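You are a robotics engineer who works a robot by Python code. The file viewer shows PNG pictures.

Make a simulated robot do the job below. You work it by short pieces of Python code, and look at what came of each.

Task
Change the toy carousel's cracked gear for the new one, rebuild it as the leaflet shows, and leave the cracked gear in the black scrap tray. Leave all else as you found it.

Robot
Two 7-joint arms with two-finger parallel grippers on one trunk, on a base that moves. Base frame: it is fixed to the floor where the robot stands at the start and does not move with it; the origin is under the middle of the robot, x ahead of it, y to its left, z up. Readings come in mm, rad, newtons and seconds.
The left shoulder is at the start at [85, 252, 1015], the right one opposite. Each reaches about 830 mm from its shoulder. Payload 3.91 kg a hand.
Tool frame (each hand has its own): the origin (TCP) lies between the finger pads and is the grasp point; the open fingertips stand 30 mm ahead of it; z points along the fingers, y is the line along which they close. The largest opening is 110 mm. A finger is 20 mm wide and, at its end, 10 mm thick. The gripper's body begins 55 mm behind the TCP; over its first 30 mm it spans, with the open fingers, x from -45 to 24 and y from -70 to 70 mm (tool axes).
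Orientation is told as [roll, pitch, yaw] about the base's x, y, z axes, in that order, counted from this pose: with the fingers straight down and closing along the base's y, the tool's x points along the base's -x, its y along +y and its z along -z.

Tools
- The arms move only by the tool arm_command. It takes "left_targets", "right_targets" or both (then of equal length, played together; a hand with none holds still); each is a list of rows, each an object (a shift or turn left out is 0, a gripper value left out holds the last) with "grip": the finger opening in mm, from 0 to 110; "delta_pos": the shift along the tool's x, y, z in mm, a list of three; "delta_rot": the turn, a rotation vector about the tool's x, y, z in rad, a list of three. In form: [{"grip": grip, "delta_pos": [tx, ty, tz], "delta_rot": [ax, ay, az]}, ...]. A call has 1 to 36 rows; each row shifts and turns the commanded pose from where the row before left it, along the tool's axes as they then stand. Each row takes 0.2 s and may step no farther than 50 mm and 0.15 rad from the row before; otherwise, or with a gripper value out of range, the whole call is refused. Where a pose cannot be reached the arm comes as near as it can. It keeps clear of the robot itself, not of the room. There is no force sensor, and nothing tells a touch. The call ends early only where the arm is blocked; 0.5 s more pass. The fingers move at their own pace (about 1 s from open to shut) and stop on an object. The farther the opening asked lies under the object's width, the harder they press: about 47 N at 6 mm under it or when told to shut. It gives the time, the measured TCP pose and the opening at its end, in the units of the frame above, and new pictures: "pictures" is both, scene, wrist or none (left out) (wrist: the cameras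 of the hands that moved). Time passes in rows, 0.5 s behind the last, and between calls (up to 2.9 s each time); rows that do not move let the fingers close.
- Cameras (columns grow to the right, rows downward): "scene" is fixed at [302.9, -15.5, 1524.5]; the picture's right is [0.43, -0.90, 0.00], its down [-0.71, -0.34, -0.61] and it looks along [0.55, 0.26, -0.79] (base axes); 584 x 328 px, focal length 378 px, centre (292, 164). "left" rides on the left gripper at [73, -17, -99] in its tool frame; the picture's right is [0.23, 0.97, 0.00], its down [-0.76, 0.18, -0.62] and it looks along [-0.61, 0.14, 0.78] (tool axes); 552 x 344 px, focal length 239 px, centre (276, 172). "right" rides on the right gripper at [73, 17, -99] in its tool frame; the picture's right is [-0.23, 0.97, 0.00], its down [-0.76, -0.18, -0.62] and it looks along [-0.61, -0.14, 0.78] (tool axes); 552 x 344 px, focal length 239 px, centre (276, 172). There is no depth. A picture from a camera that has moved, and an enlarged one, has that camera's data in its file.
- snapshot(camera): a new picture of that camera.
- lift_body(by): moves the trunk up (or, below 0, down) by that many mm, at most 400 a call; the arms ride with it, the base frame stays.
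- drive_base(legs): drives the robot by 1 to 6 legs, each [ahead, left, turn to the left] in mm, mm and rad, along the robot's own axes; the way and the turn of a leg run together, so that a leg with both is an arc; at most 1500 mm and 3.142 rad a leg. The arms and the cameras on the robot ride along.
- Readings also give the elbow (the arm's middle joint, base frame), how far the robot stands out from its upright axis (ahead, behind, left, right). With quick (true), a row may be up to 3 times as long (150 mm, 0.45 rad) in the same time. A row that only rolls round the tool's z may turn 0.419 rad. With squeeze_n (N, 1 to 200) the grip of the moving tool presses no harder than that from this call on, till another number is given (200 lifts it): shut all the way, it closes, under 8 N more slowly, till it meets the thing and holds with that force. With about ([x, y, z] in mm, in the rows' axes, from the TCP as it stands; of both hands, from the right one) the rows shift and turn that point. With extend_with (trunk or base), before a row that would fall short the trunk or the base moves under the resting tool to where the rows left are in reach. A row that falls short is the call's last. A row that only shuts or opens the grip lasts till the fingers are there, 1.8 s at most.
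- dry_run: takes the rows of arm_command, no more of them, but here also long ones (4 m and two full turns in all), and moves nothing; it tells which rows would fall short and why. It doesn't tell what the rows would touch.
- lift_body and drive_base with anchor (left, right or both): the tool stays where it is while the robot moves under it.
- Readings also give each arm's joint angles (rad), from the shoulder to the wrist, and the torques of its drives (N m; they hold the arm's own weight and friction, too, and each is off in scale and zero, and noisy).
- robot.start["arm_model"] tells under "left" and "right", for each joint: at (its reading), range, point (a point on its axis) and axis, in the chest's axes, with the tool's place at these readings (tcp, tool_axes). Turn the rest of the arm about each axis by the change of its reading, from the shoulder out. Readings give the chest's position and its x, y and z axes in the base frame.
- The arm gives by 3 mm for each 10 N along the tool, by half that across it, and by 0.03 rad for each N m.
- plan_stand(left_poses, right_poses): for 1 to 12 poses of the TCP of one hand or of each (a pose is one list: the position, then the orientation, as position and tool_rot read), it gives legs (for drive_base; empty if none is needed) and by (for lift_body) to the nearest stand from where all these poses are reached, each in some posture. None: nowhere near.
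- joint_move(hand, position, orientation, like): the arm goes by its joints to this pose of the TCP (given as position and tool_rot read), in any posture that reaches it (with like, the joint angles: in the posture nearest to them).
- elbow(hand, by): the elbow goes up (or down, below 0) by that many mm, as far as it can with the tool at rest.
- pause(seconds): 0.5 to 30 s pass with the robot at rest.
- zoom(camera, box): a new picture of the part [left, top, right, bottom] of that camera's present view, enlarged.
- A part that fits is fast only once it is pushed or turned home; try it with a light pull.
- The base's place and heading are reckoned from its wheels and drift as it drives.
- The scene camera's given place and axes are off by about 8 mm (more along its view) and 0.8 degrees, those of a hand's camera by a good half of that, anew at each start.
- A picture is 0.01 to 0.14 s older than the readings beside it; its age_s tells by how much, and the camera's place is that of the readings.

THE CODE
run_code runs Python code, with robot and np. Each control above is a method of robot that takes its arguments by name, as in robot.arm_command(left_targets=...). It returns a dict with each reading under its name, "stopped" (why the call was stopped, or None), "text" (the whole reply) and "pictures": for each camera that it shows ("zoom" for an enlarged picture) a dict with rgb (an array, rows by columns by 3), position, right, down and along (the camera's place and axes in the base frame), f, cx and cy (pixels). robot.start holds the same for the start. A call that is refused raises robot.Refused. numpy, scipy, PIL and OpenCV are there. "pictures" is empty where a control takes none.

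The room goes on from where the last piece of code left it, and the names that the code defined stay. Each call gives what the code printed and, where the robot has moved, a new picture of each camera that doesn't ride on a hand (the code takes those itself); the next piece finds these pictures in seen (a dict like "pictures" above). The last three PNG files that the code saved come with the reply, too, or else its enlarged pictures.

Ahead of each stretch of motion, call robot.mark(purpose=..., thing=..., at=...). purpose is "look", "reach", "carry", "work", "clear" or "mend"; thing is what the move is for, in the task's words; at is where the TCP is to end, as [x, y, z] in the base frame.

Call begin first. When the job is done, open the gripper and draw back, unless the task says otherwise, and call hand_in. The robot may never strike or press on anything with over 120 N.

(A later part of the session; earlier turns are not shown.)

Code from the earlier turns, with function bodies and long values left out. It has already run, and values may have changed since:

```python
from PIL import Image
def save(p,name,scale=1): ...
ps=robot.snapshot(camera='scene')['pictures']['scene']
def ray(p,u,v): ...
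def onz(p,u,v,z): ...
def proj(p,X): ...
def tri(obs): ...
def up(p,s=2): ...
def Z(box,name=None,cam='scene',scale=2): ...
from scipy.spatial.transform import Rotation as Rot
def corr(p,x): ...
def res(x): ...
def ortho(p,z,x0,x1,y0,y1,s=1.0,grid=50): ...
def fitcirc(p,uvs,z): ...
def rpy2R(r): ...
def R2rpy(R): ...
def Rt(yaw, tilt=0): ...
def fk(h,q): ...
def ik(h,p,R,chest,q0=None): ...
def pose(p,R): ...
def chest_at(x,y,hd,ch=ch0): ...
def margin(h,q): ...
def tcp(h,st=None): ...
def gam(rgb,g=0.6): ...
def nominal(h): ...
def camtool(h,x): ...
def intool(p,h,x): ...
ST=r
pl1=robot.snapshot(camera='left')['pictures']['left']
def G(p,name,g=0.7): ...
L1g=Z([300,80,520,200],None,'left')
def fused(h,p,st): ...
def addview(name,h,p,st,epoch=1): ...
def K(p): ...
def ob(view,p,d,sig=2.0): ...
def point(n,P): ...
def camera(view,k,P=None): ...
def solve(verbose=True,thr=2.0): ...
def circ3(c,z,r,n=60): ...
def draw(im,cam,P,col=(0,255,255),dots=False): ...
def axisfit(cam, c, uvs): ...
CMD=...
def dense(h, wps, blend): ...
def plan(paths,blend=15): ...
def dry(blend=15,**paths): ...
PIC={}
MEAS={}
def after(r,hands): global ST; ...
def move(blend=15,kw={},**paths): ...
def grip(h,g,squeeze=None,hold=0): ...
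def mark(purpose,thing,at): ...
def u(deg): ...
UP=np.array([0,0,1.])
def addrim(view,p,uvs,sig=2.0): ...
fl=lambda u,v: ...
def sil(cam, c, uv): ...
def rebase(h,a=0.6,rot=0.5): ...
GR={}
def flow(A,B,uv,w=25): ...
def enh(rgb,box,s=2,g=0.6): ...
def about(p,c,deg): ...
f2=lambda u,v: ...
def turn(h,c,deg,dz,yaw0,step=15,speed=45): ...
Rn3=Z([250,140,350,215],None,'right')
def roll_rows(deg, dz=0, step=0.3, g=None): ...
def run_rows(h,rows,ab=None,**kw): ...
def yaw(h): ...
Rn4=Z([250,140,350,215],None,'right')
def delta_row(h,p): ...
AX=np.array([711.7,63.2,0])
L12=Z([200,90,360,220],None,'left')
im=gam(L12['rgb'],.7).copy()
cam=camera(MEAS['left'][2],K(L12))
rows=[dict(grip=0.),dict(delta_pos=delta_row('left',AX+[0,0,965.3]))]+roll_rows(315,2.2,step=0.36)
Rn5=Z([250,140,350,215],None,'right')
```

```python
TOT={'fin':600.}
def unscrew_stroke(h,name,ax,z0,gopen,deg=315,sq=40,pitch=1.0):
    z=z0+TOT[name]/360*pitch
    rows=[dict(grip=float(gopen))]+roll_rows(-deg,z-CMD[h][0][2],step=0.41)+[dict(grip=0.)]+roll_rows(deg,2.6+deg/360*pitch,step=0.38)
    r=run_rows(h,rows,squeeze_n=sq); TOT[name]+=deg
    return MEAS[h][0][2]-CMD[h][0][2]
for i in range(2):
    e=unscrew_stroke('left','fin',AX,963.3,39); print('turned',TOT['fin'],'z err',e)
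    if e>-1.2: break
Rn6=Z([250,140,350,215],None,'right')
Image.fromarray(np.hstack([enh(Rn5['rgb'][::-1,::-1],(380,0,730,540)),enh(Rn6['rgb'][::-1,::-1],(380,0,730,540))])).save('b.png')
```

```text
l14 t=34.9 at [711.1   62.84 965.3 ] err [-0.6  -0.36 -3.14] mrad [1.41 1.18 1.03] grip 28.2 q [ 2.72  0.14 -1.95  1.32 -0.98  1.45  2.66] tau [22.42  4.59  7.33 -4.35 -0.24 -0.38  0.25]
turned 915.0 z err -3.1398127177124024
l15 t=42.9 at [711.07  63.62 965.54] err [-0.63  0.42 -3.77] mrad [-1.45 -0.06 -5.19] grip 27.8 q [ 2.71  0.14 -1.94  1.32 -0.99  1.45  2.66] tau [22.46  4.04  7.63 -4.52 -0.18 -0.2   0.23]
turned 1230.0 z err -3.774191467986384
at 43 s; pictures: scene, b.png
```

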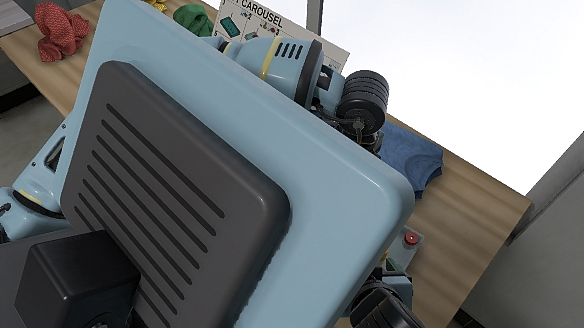

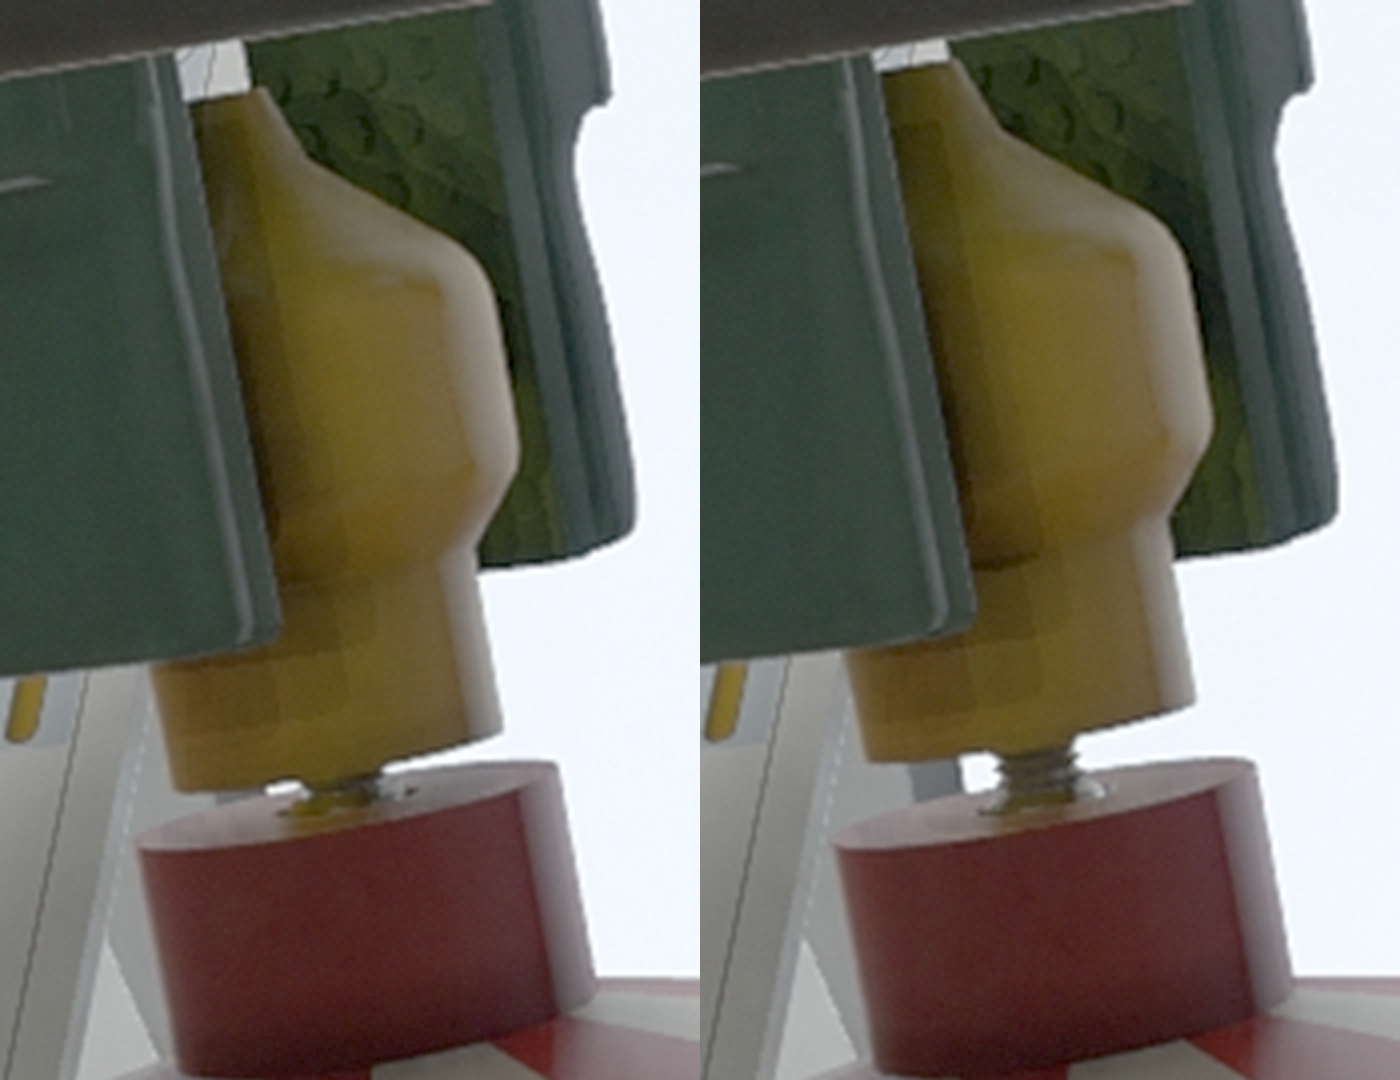

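```python
def back_stroke(h,z,gopen,deg=315):
    return run_rows(h,[dict(grip=float(gopen))]+roll_rows(-deg,z-CMD[h][0][2],step=0.41))
def fwd_stroke(h,name,deg=315,pre=2.0,sq=40):
    z0=MEAS[h][0][2]
    run_rows(h,[dict(grip=0.)]+roll_rows(deg,pre+deg/360,step=0.38),squeeze_n=sq); TOT[name]+=deg
    print('turned',TOT[name],'rose',MEAS[h][0][2]-z0); return MEAS[h][0][2]-z0
back_stroke('left',963.3+TOT['fin']/360,39)
e=fwd_stroke('left','fin')
Rn7=Z([250,140,350,215],None,'right')
Image.fromarray(np.hstack([enh(Rn6['rgb'][::-1,::-1],(380,0,730,540)),enh(Rn7['rgb'][::-1,::-1],(380,0,730,540))])).save('b.png')
```

```text
l16 t=47.0 at [711.21  62.49 966.43] err [-0.49 -0.71 -0.28] mrad [-1.34 -1.67 -4.59] grip 38.8 q [ 2.4   0.18 -1.47  1.32 -1.39  1.76 -2.71] tau [19.86  1.52  6.89 -0.45 -0.06 -0.1   0.17]
l17 t=51.2 at [710.86  62.57 967.89] err [-0.84 -0.63 -1.7 ] mrad [ 2.75 -2.45 -1.27] grip 27.7 q [ 2.69  0.14 -1.92  1.32 -1.01  1.48  2.67] tau [19.27  3.07  5.71 -2.62 -0.11 -0.23  0.19]
turned 1545.0 rose 1.4569417654379322
at 51 s; pictures: scene, b.png
```

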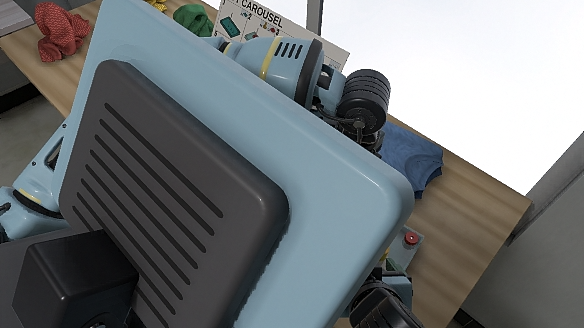

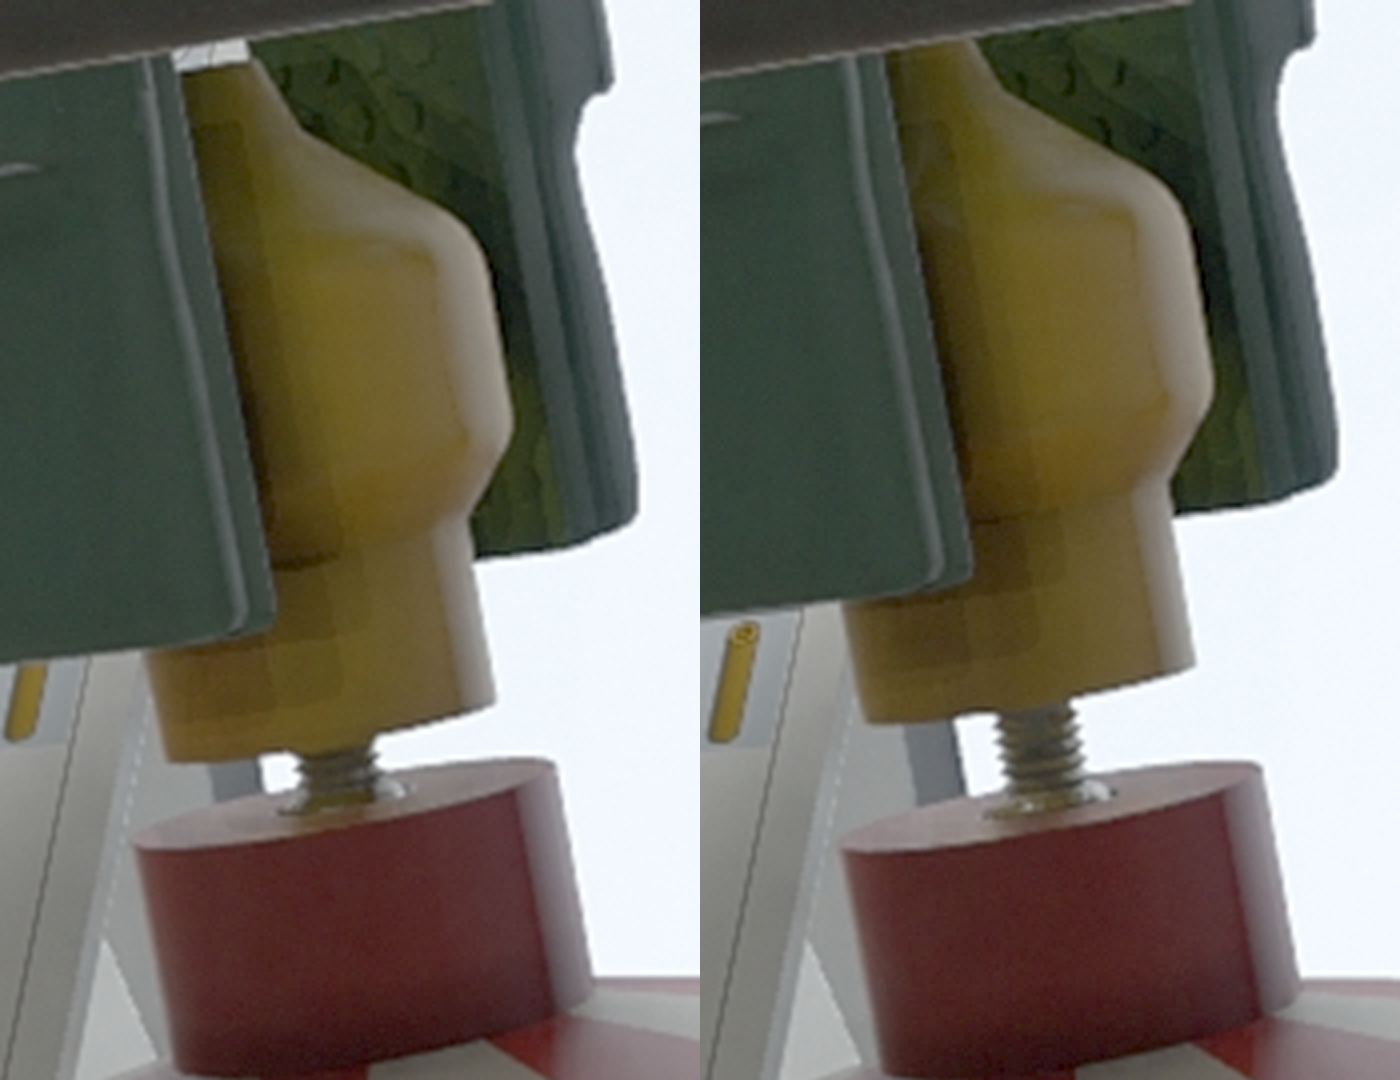

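```python
ZT=761.3
o1=ortho(dict(camera('l1',K(pl1)),rgb=gam(pl1['rgb'],.8)),ZT,450,1000,-150,700,1.3)
Image.fromarray(o1).save('a.png')
cs=camera('s',K(ps)); A=onz(cs,300,164,ZT); B=onz(cs,198,88,ZT); tdir=(B-A)/np.linalg.norm(B-A)
o,d=ray(cs,350,53); s=((A-o)@tdir)/(d@tdir); print(A,B,o+s*d)
```

```text
[854.6  217.52 761.3 ] [978.91 617.69 761.3 ] [ 999.33  172.56 1018.17]
at 51 s; pictures: a.png
```

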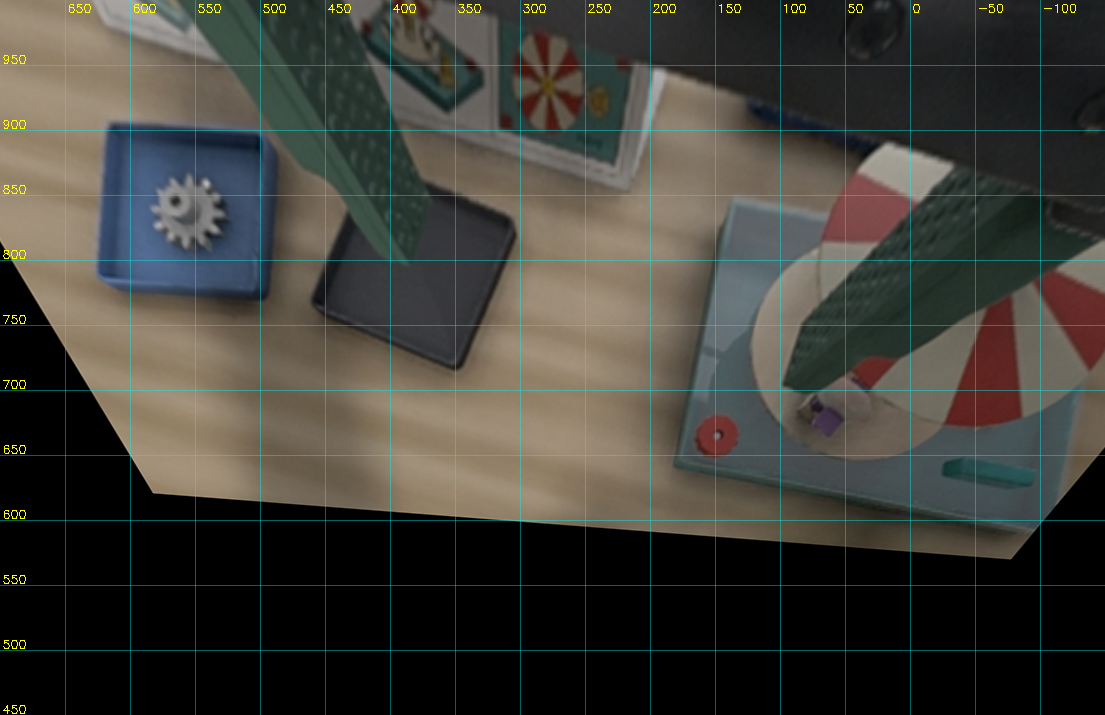

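```python
ROTS=[320.]
import inspect
def dense(h,wps,blend):
    P=[CMD[h][0]];Rs=[CMD[h][1]];Gs=[CMD[h][2]];V=[]
    for w in wps:
        w=list(w)+[None]*(4-len(w))
        P.append(P[-1] if w[0] is None else np.array(w[0],float));Rs.append(Rs[-1] if w[1] is None else w[1]);Gs.append(Gs[-1] if w[2] is None else w[2]);V.append(w[3] or 40.)
    pts=[]
    for i in range(len(V)):
        rv=Rot.from_matrix(Rs[i].T@Rs[i+1]).as_rotvec(); L=max(np.linalg.norm(P[i+1]-P[i]),np.linalg.norm(rv)*ROTS[0],1e-3); n=max(int(np.ceil(L/0.5)),1)
        for k in range(n):
            s=k/n; pts.append([*(P[i]+s*(P[i+1]-P[i])),i+s,V[i],L/n])
    pts.append([*P[-1],len(V),V[-1],0]); A=np.array(pts)
    N=len(A); w=int(blend/0.5)
    if w>0 and len(V)>1:
        B=A.copy(); C=np.vstack([np.zeros(4),np.cumsum(A[:,:4],0)])
        for i in range(N):
            k=min(w,i,N-1-i); B[i,:4]=(C[i+k+1]-C[i-k])/(2*k+1)
        A=B
    v=A[:,4].copy(); acc=14.; v[0]=min(v[0],3);v[-1]=min(v[-1],3)
    for i in range(1,N): v[i]=min(v[i],np.sqrt(v[i-1]**2+2*acc*A[i-1,5]))
    for i in range(N-2,-1,-1): v[i]=min(v[i],np.sqrt(v[i+1]**2+2*acc*A[i,5]))
    T=np.r_[0,np.cumsum(A[:-1,5]/((v[:-1]+v[1:])/2))]
    def at(t):
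        a=[np.interp(t,T,A[:,j]) for j in range(4)]; i=min(int(a[3]),len(V)-1); s=a[3]-i
        R=Rs[i]@Rot.from_rotvec(s*Rot.from_matrix(Rs[i].T@Rs[i+1]).as_rotvec()).as_matrix()
        return np.array(a[:3]),R,Gs[i+1]
    return T[-1],at
def qmove(blend=15,kw={},**paths):
    ROTS[0]=125.
    try: return move(blend=blend,kw=dict(kw,quick=True),**paths)
    finally: ROTS[0]=320.
def qdry(blend=15,**paths):
    ROTS[0]=125.
    try: dry(blend=blend,**paths)
    finally: ROTS[0]=320.
def P3(xy,z): return np.array([xy[0],xy[1],z],float)
SP=dict(fin=(790,205),spacer=(752,255),canopy=(668,462),plat=(645,280))
CMD['left'][0]=CMD['left'][0]+[-0.5,-0.4,-0.2]
p=CMD['left'][0]
w=[(p+20*UP,None,None,10),(P3(0.5*(p[:2]+SP['fin']),990),Rt(130)),(P3(SP['fin'],950),Rt(10)),(P3(SP['fin'],830),Rt(-20)),(P3(SP['fin'],806),None,None,12)]
qdry(left=w,blend=10)
mark('carry','finial',P3(SP['fin'],802))
qmove(left=w,blend=10)
G(Z([150,0,400,220],None,'left'),'a.png')
Rm=Z([250,140,350,215],None,'right'); Image.fromarray(gam(Rm['rgb'],.7)[::-1,::-1]).save('b.png')
Rf=Z([300,60,392,135],None,'right'); Image.fromarray(gam(Rf['rgb'],.7)[::-1,::-1]).save('c.png')
```

```text
23 rows: every row is in reach
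l18 t=56.1 at [790.8  205.2  805.11] err [ 0.8   0.2  -0.89] mrad [ 0.3  -3.12 -4.16] grip 27.7 q [ 2.17  0.57 -1.64  1.51 -1.57  1.5  -2.24] tau [20.11  0.53  7.63  0.52 -0.05 -0.1   0.16]
at 56 s; pictures: scene, a.png, b.png, c.png
```

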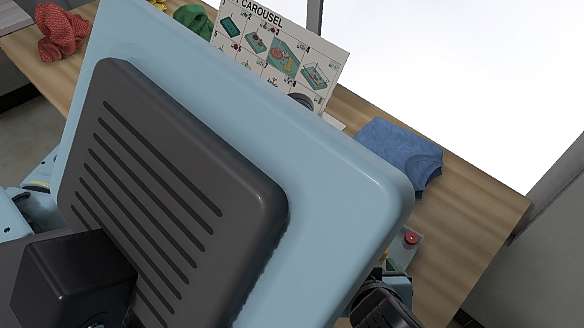

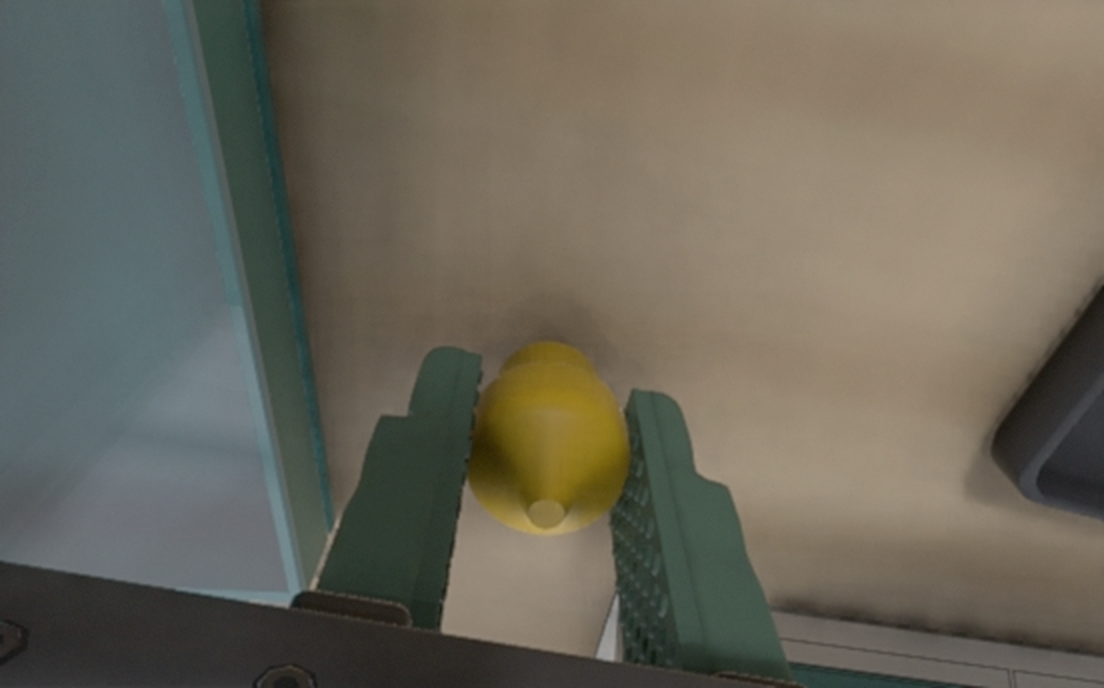

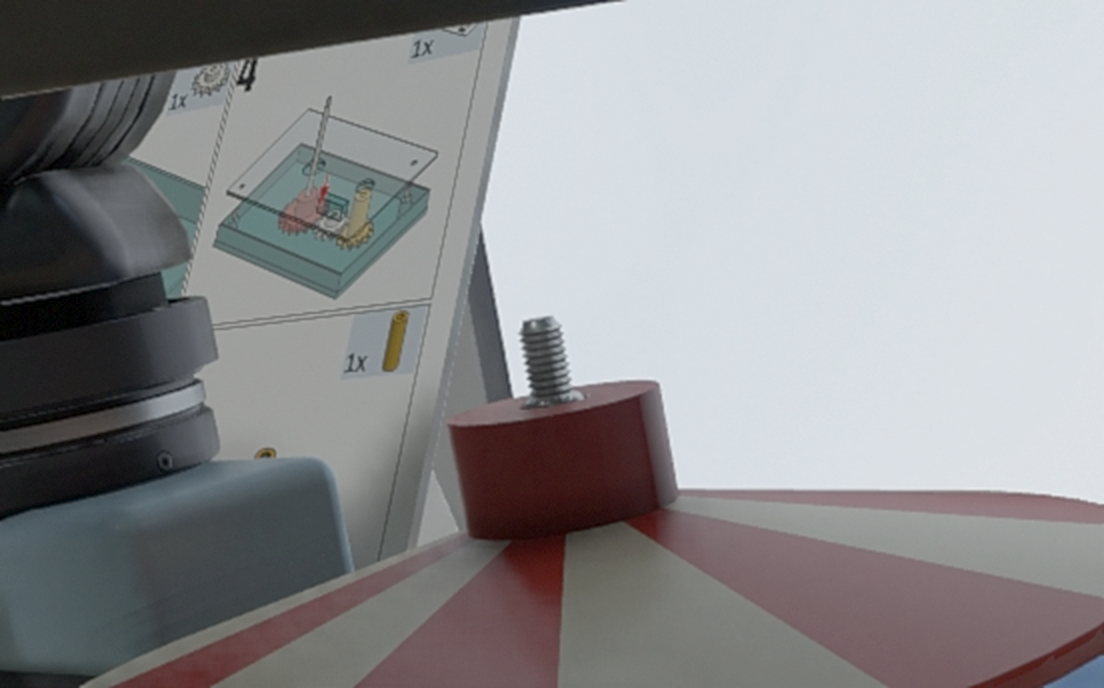

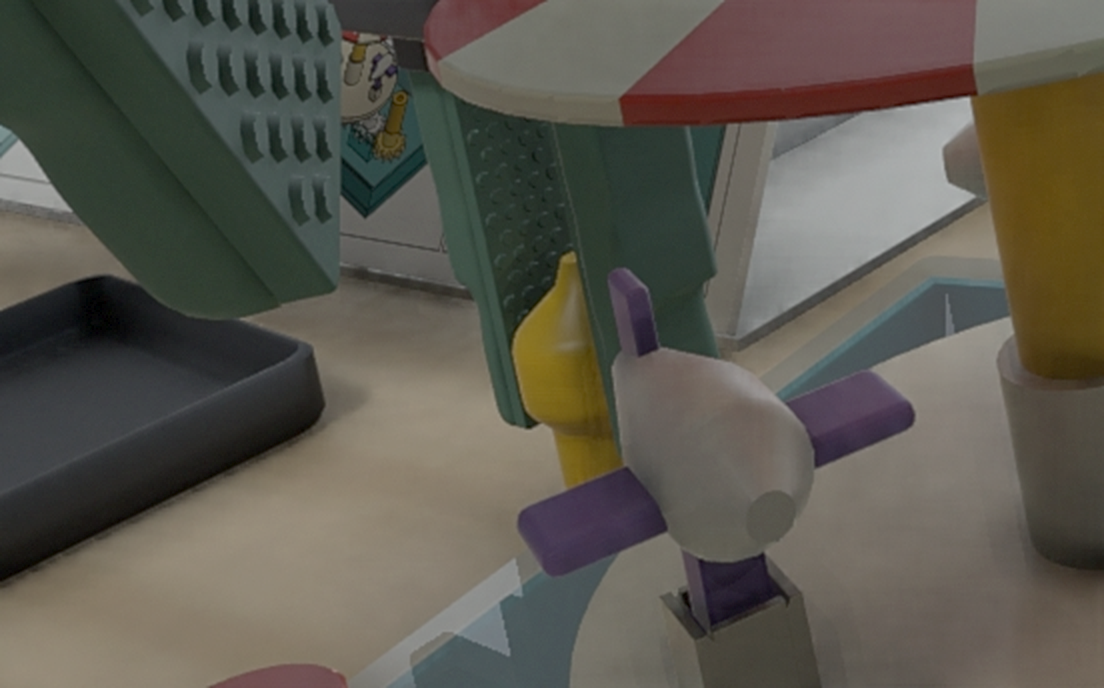

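```python
move(left=[(P3(SP['fin'],801.3),None,None,3)])
Lf=Z([200,90,360,220],None,'left'); G(Lf,'a.png')
c2=camera('r2',K(Rm)); print(sil(c2,AX[:2],fl(539,318)),sil(c2,AX[:2],fl(520,335)),sil(c2,AX[:2],fl(563,330)))
```

```text
l19 t=56.8 at [790.95 205.68 801.11] err [ 0.95  0.68 -0.19] mrad [ 1.38 -1.76 -3.95] grip 27.7 q [ 2.17  0.57 -1.64  1.51 -1.58  1.5  -2.24] tau [19.59  1.21  7.44  0.96 -0.21 -0.27  0.23]
[  0.33 931.84] [  3.1  930.12] [ -2.42 929.79]
at 57 s; pictures: scene, a.png
```

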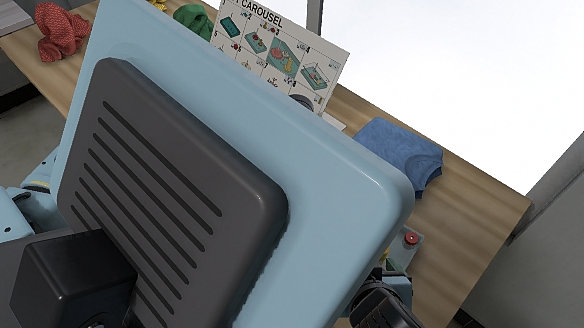

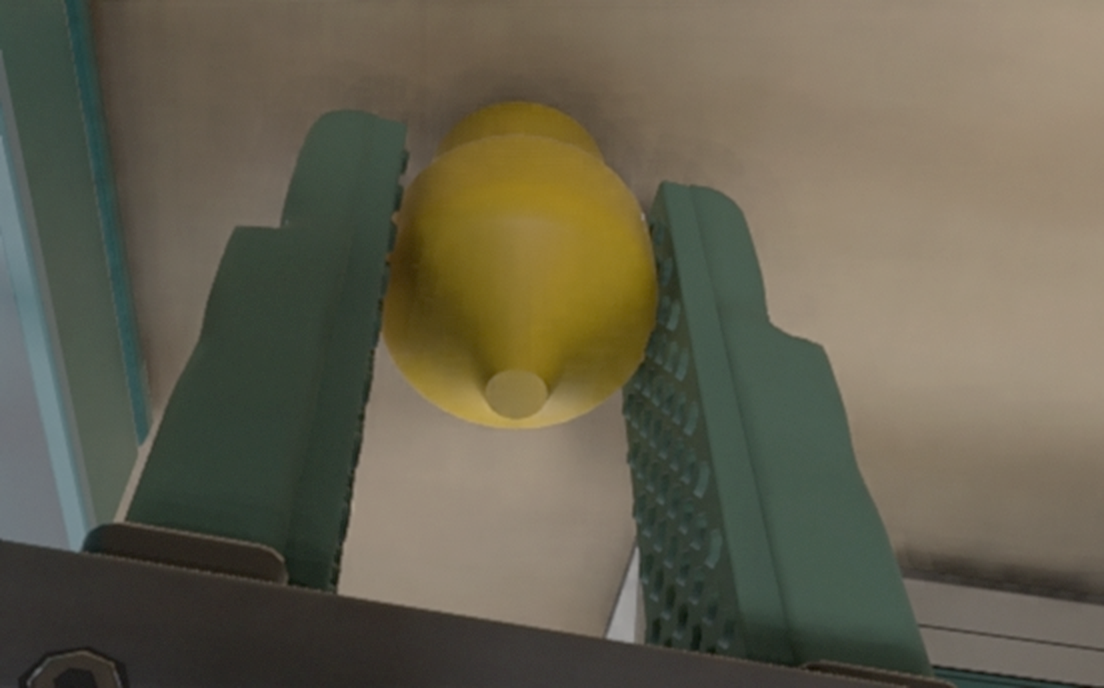

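```python
move(left=[(P3(SP['fin'],800.2),None,None,3)])
if MEAS['left'][0][2]-CMD['left'][0][2]>0.2:
    mark('clear','finial',P3(SP['fin'],860))
    GR['fin_park']=dict(cmd=[CMD['left'][0].copy(),CMD['left'][1].copy()],meas=MEAS['left'],z=Lf)
    grip('left',44)
    G(Z([200,90,360,220],None,'left'),'a.png')
```

```text
l20 t=57.3 at [790.58 205.67 799.5 ] err [ 0.58  0.67 -0.7 ] mrad [ 0.92 -2.36 -4.29] grip 27.7 q [ 2.16  0.57 -1.64  1.51 -1.58  1.49 -2.24] tau [19.38  1.4   7.38  0.83 -0.22 -0.27  0.21]
at 57 s; pictures: scene
```

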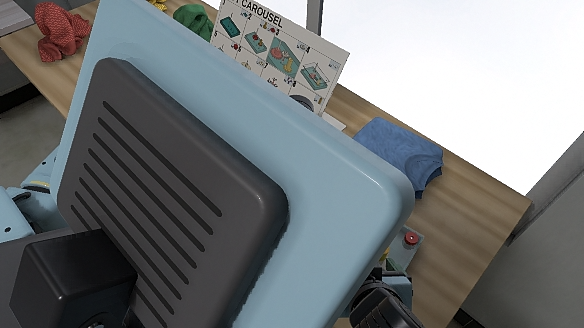

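```python
move(left=[(P3(SP['fin'],797.7),None,None,3)])
Lf2=Z([200,90,360,220],None,'left'); G(Lf2,'a.png')
```

```text
l21 t=57.7 at [791.23 206.45 797.87] err [1.23 1.45 0.17] mrad [ 1.3  -3.41 -2.99] grip 27.7 q [ 2.16  0.57 -1.64  1.51 -1.58  1.49 -2.24] tau [17.78  0.91  6.39  0.56 -0.26 -0.34  0.21]
at 58 s; pictures: scene, a.png
```

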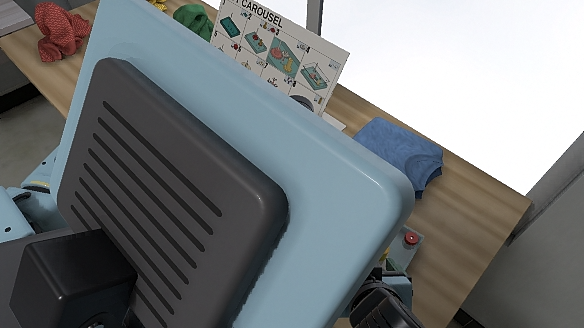

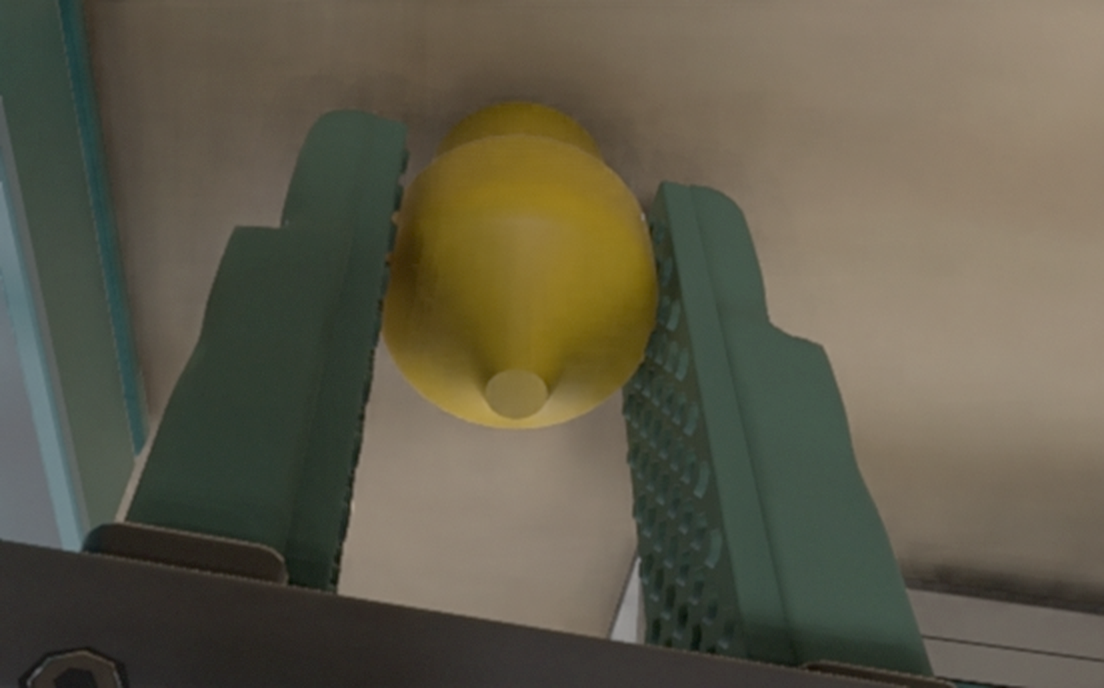

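```python
ZT=757.3
GR['fin_park']=dict(cmd=[CMD['left'][0].copy(),CMD['left'][1].copy()],meas=MEAS['left'],z=Lf2)
mark('clear','finial',P3(SP['fin'],930))
grip('left',44)
GR['fin_park']['open']=(Z([200,90,360,220],None,'left'),MEAS['left'])
mark('reach','canopy',AX+939*UP)
move(left=[(P3(SP['fin'],830),None,None,20),(P3(SP['fin'],950),None,None),(P3((AX[:2]+SP['fin'])/2,985),Rt(-25),None),(AX+970*UP,Rt(-30),44)],blend=25)
L22=Z([150,0,400,200],None,'left'); im=gam(L22['rgb'],.7).copy(); cam=camera(MEAS['left'][2],K(L22))
for z,r_ in[(932,2.4),(921,13.4),(891.6,74.6)]: draw(im,cam,circ3(AX,z,r_))
Image.fromarray(im).save('a.png')
G(GR['fin_park']['open'][0],'b.png')
G(up(PIC['left']),'c.png')
```

```text
l22 t=58.3 at [791.34 205.46 795.18] err [ 1.34  0.46 -2.52] mrad [-0.64 -5.06 -4.59] grip 43.8 q [ 2.16  0.57 -1.64  1.51 -1.58  1.49 -2.24] tau [19.54  1.43  7.46  0.91 -0.14 -0.19  0.21]
l23 t=60.9 at [713.21  64.21 968.93] err [ 1.51  1.01 -1.07] mrad [ 2.84  4.   -6.95] grip 43.8 q [ 2.41  0.18 -1.5   1.31 -1.37  1.74 -2.2 ] tau [19.54  1.48  7.05 -0.61 -0.16 -0.27  0.22]
at 61 s; pictures: scene, a.png, b.png, c.png
```

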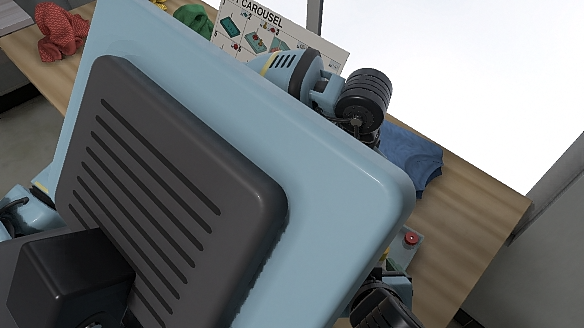

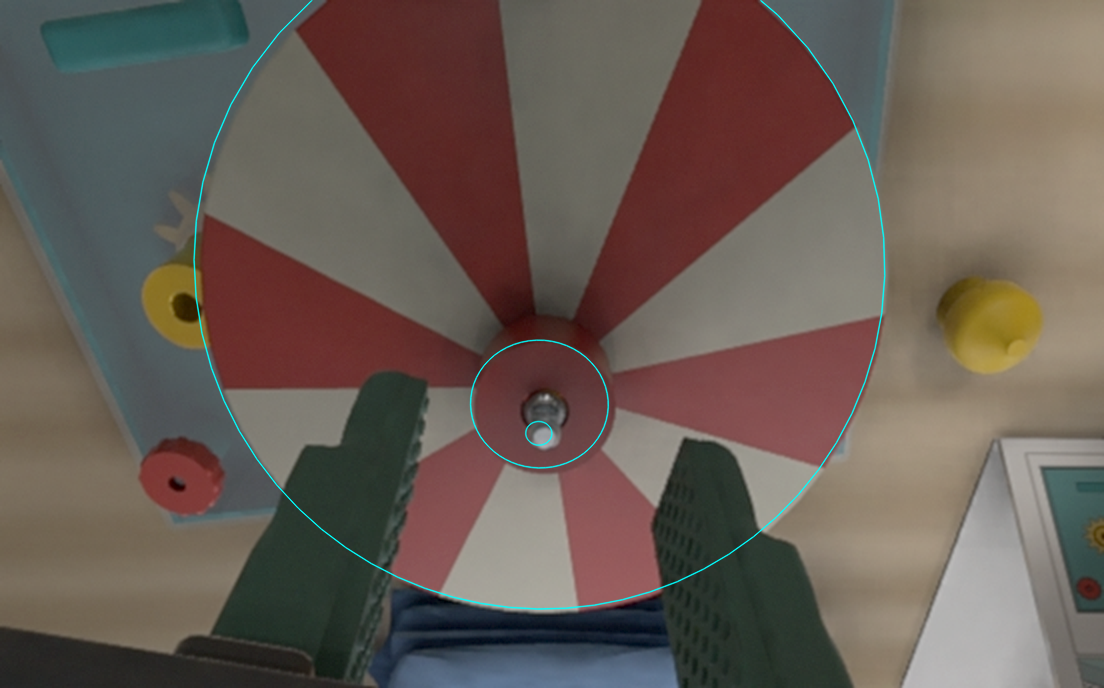

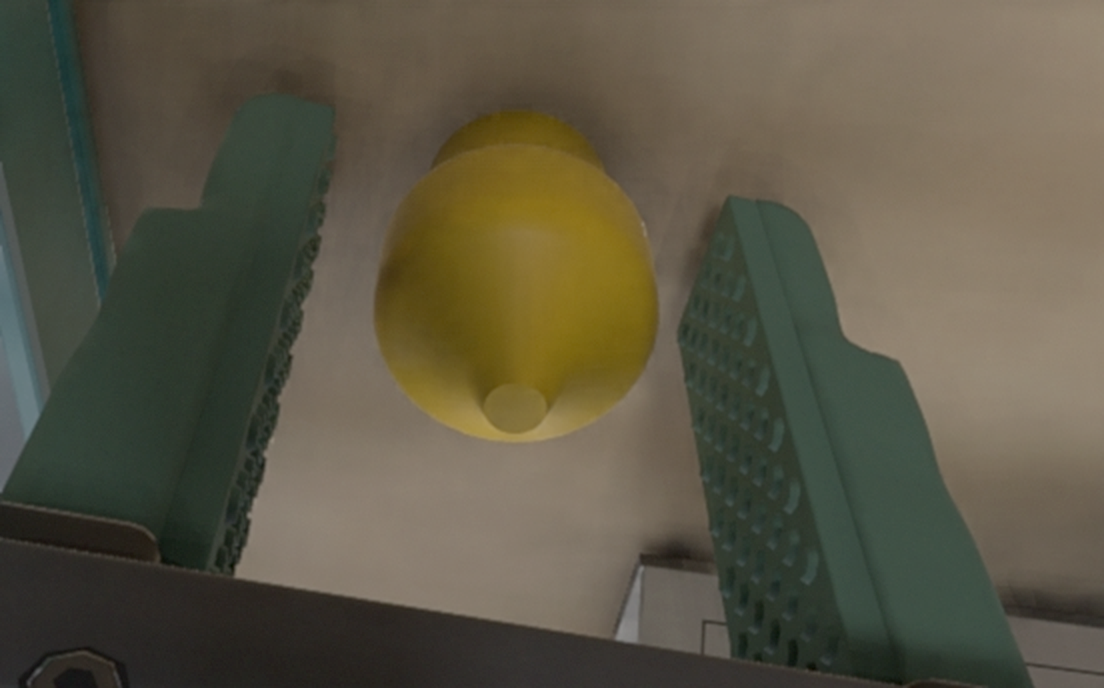

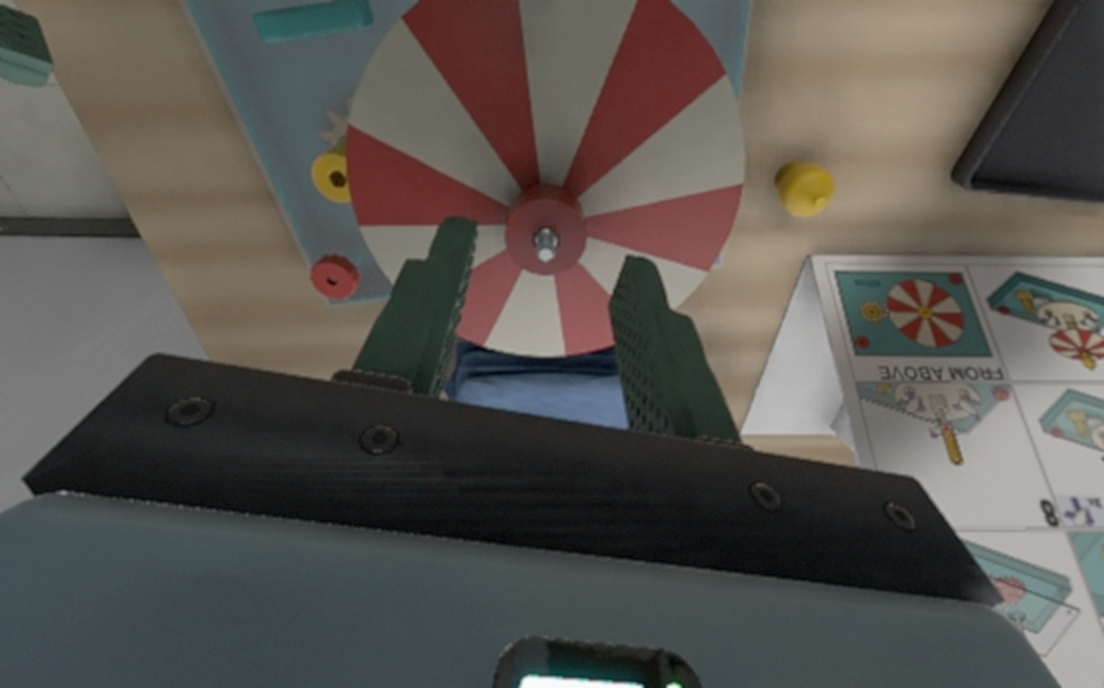

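```python
def cam_now(h,p): return camera(MEAS[h][2],K(p))
tip=onz(cam_now('left',L22),542,436,932); print('mast tip',tip)
def tocmd(h,X,a=1.0): return np.array(X,float)-a*(MEAS[h][0]-CMD[h][0])
def rotfix(h,R,a=0.6): return Rot.from_rotvec(-a*Rot.from_matrix(MEAS[h][1]@CMD[h][1].T).as_rotvec()).as_matrix()@R
# the yaw reading has run about 4 mrad behind for a while: take that into the tracked pose
CMD['left'][1]=Rot.from_rotvec([0,0,-0.004]).as_matrix()@CMD['left'][1]
move(left=[(tocmd('left',P3(tip,939.5)),Rt(-30),38,15)])
def BOX(h): return [200,90,360,220] if h=='left' else [192,90,352,220]
def look(h,circles=(),name='a.png',box=None,g=.7):
    p=Z(box or BOX(h),None,h); im=gam(p['rgb'],g).copy(); cam=cam_now(h,p)
    for c,z,r_ in circles: draw(im,cam,circ3(c,z,r_))
    if name: Image.fromarray(im).save(name)
    return p
t=MEAS['left'][0]
L24=look('left',[(t,932,2.4),(t,921,13.4),(t,921,4.5)])
Rm=Z([250,140,350,215],None,'right'); Image.fromarray(gam(Rm['rgb'],.7)[::-1,::-1]).save('b.png')
```

```text
mast tip [712.37  63.6  932.  ]
l24 t=61.9 at [711.34  63.15 940.18] err [ 0.49  0.56 -0.4 ] mrad [ 2.61  2.43 -5.73] grip 37.9 q [ 2.37  0.2  -1.52  1.35 -1.4   1.7  -2.19] tau [19.88  2.41  7.14  0.06 -0.09 -0.19  0.23]
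at 62 s; pictures: scene, a.png, b.png
```

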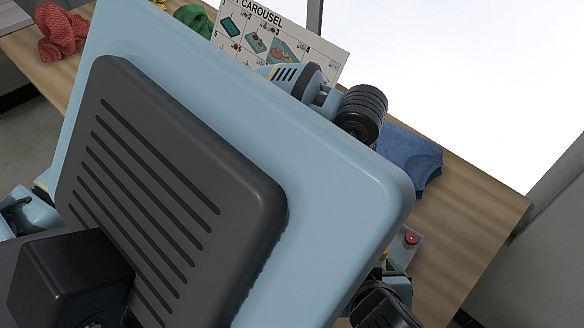

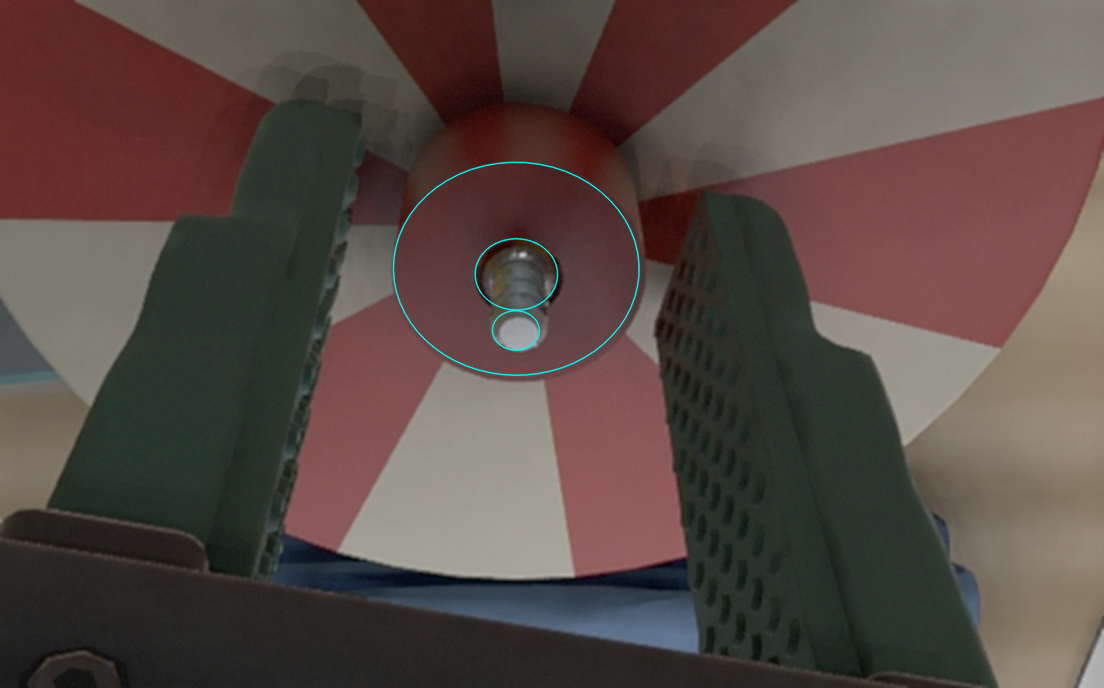

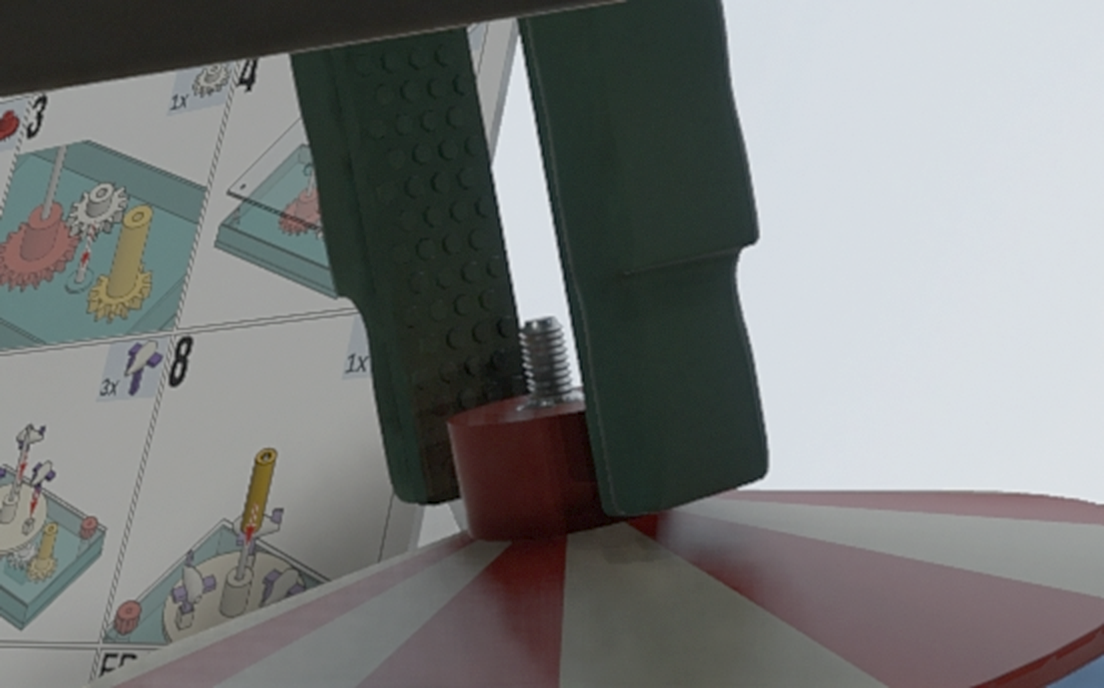

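```python
mark('carry','canopy',P3(SP['canopy'],808))
grip('left',0,squeeze=25)
def rec(name,h): GR[name]=dict(cmd=[CMD[h][0].copy(),CMD[h][1].copy()],meas=MEAS[h],z=look(h,name=None),w=ST[h+'_grip_width'])
rec('canopy','left')
move(left=[(CMD['left'][0]+58*UP,None,None,14)])
Rm=Z([200,90,400,225],None,'right'); Image.fromarray(gam(Rm['rgb'],.7)[::-1,::-1]).save('b.png')
look('left');
```

```text
l25 t=62.9 at [711.93  62.71 941.02] err [1.08 0.12 0.45] mrad [1.13 3.5  0.14] grip 27.4 q [ 2.37  0.2  -1.52  1.35 -1.4   1.7  -2.18] tau [19.66  2.02  7.04 -0.29 -0.14 -0.18  0.2 ]
l26 t=64.4 at [712.5   62.75 997.7 ] err [ 1.65  0.16 -0.88] mrad [2.68 2.96 2.06] grip 27.4 q [ 2.45  0.16 -1.46  1.27 -1.35  1.79 -2.21] tau [20.37  1.87  7.   -0.68 -0.08 -0.1   0.18]
at 64 s; pictures: scene, b.png, a.png
```

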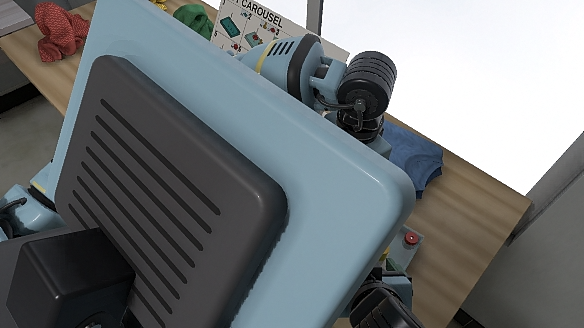

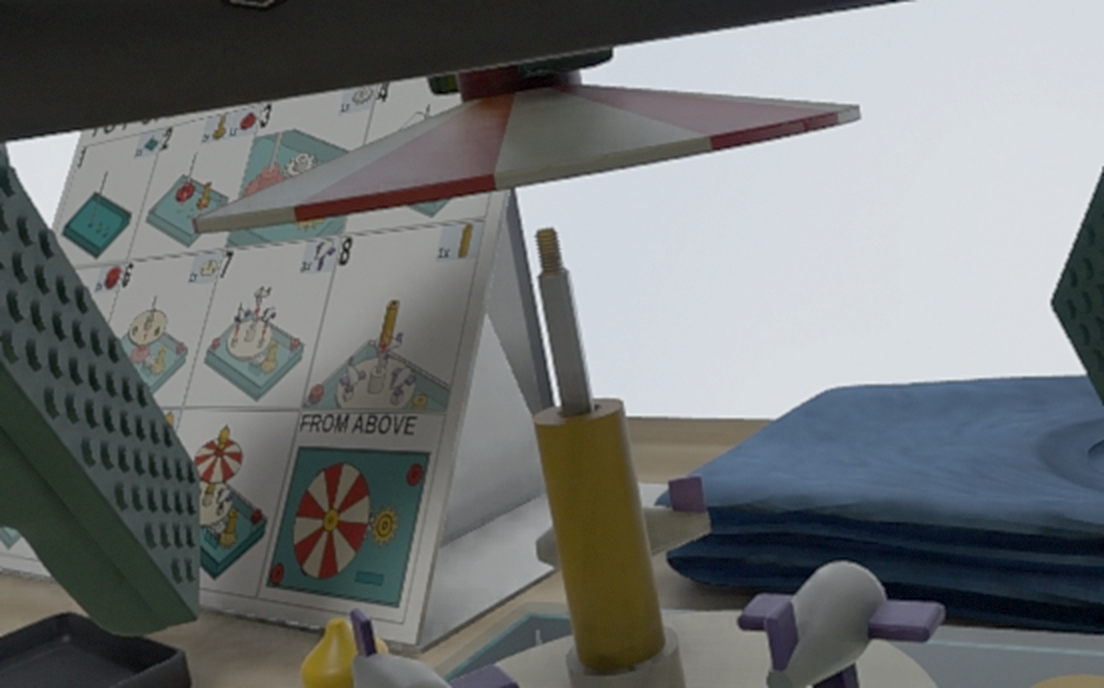

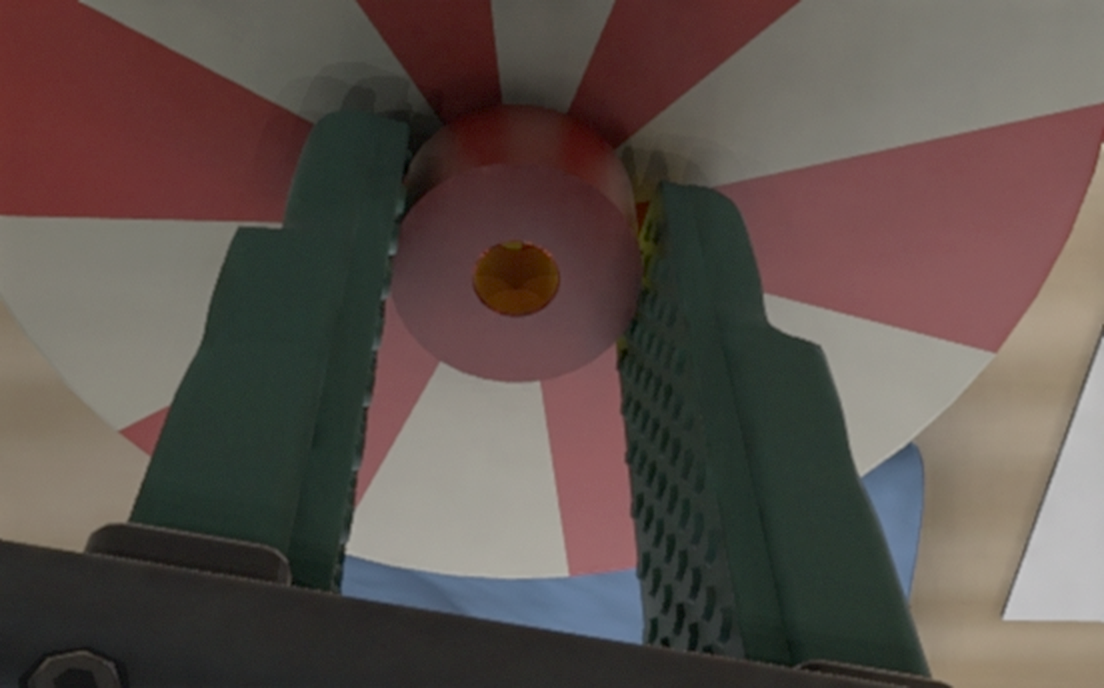

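```python
AX=np.array([712.0,63.2,0])
c2=camera('r2',K(Rm)); print('spacer top',sil(c2,AX[:2],fl(532,418)),sil(c2,AX[:2],fl(623,403)),'mast top',sil(c2,AX[:2],fl(546,229)),'shoulder',sil(c2,AX[:2],fl(539,279)),sil(c2,AX[:2],fl(569,274)))
GR['canopy']['side']=Rm
E1=onz(cs,0,47,ZT);E2=onz(cs,93,143,ZT);E3=onz(cs,256,328,ZT); print(E1,E2,E3)
nn=np.cross(E3-E1,UP);nn/=np.linalg.norm(nn); nn*=np.sign(nn[0]); print(nn,(E2-E1)@nn)
for k,v in SP.items(): print(k,(P3(v,ZT)-E3)@nn)
cl=camera('l1',K(L1g)); print('black tray',[onz(cl,*uv,ZT+12) for uv in[(240,120),(572,240),(82,438)]],'blue',[onz(cl,*uv,ZT+12) for uv in[(700,255),(1072,262),(885,543),(580,545)]])
```

```text
spacer top [ 11.39 888.42] [-10.22 887.8 ] mast top [  0.25 931.49] shoulder [  3.91 920.35] [ -3.12 920.24]
[ 854.48 1327.02  757.3 ] [673.59 741.65 757.3 ] [459.89 122.52 757.3 ]
[ 0.95 -0.31 -0.  ] 10.336176902798332
fin 288.0292309192699
spacer 236.35182374566563
canopy 92.08385118062779
plat 126.88612348995761
black tray [array([716.04, 347.97, 769.3 ]), array([762.64, 455.63, 769.3 ]), array([826.52, 305.01, 769.3 ])] blue [array([771.05, 497.35, 769.3 ]), array([782.74, 615.85, 769.3 ]), array([898.8 , 608.18, 769.3 ]), array([890.74, 493.67, 769.3 ])]
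at 64 s; pictures: none, as the robot has not moved
```

```python
SP['canopy']=(669,462)
def place_probe(h,target,fine=8):
    pass
w=[(P3((700,170),1000),None,None),(P3((672,430),930),None,None),(P3(SP['canopy'],850),None,None),(P3(SP['canopy'],812),None,None,12)]
dry(left=w,blend=30)
move(left=w,blend=30)
tau0=np.array(ST['left_joint torques'])
move(left=[(tocmd('left',P3(MEAS['left'][0],808.4)),None,None,3)])
G(up(PIC['left']),'a.png')
```

```text
17 rows: every row is in reach
l27 t=68.2 at [670.46 462.41 811.12] err [ 1.46  0.41 -0.88] mrad [ 0.9   0.95 -0.26] grip 27.4 q [ 2.18  1.46 -1.61  2.23 -1.6   1.54 -2.58] tau [ 8.57  0.84  6.72  0.64 -0.22 -0.27  0.18]
l28 t=68.6 at [671.96 461.65 810.61] err [ 2.96 -0.35  1.33] mrad [-0.43  2.63 -0.28] grip 27.4 q [ 2.18  1.46 -1.61  2.23 -1.6   1.54 -2.58] tau [ 7.06  0.63  5.63  0.7  -0.02 -0.36  0.13]
at 69 s; pictures: scene, a.png
```

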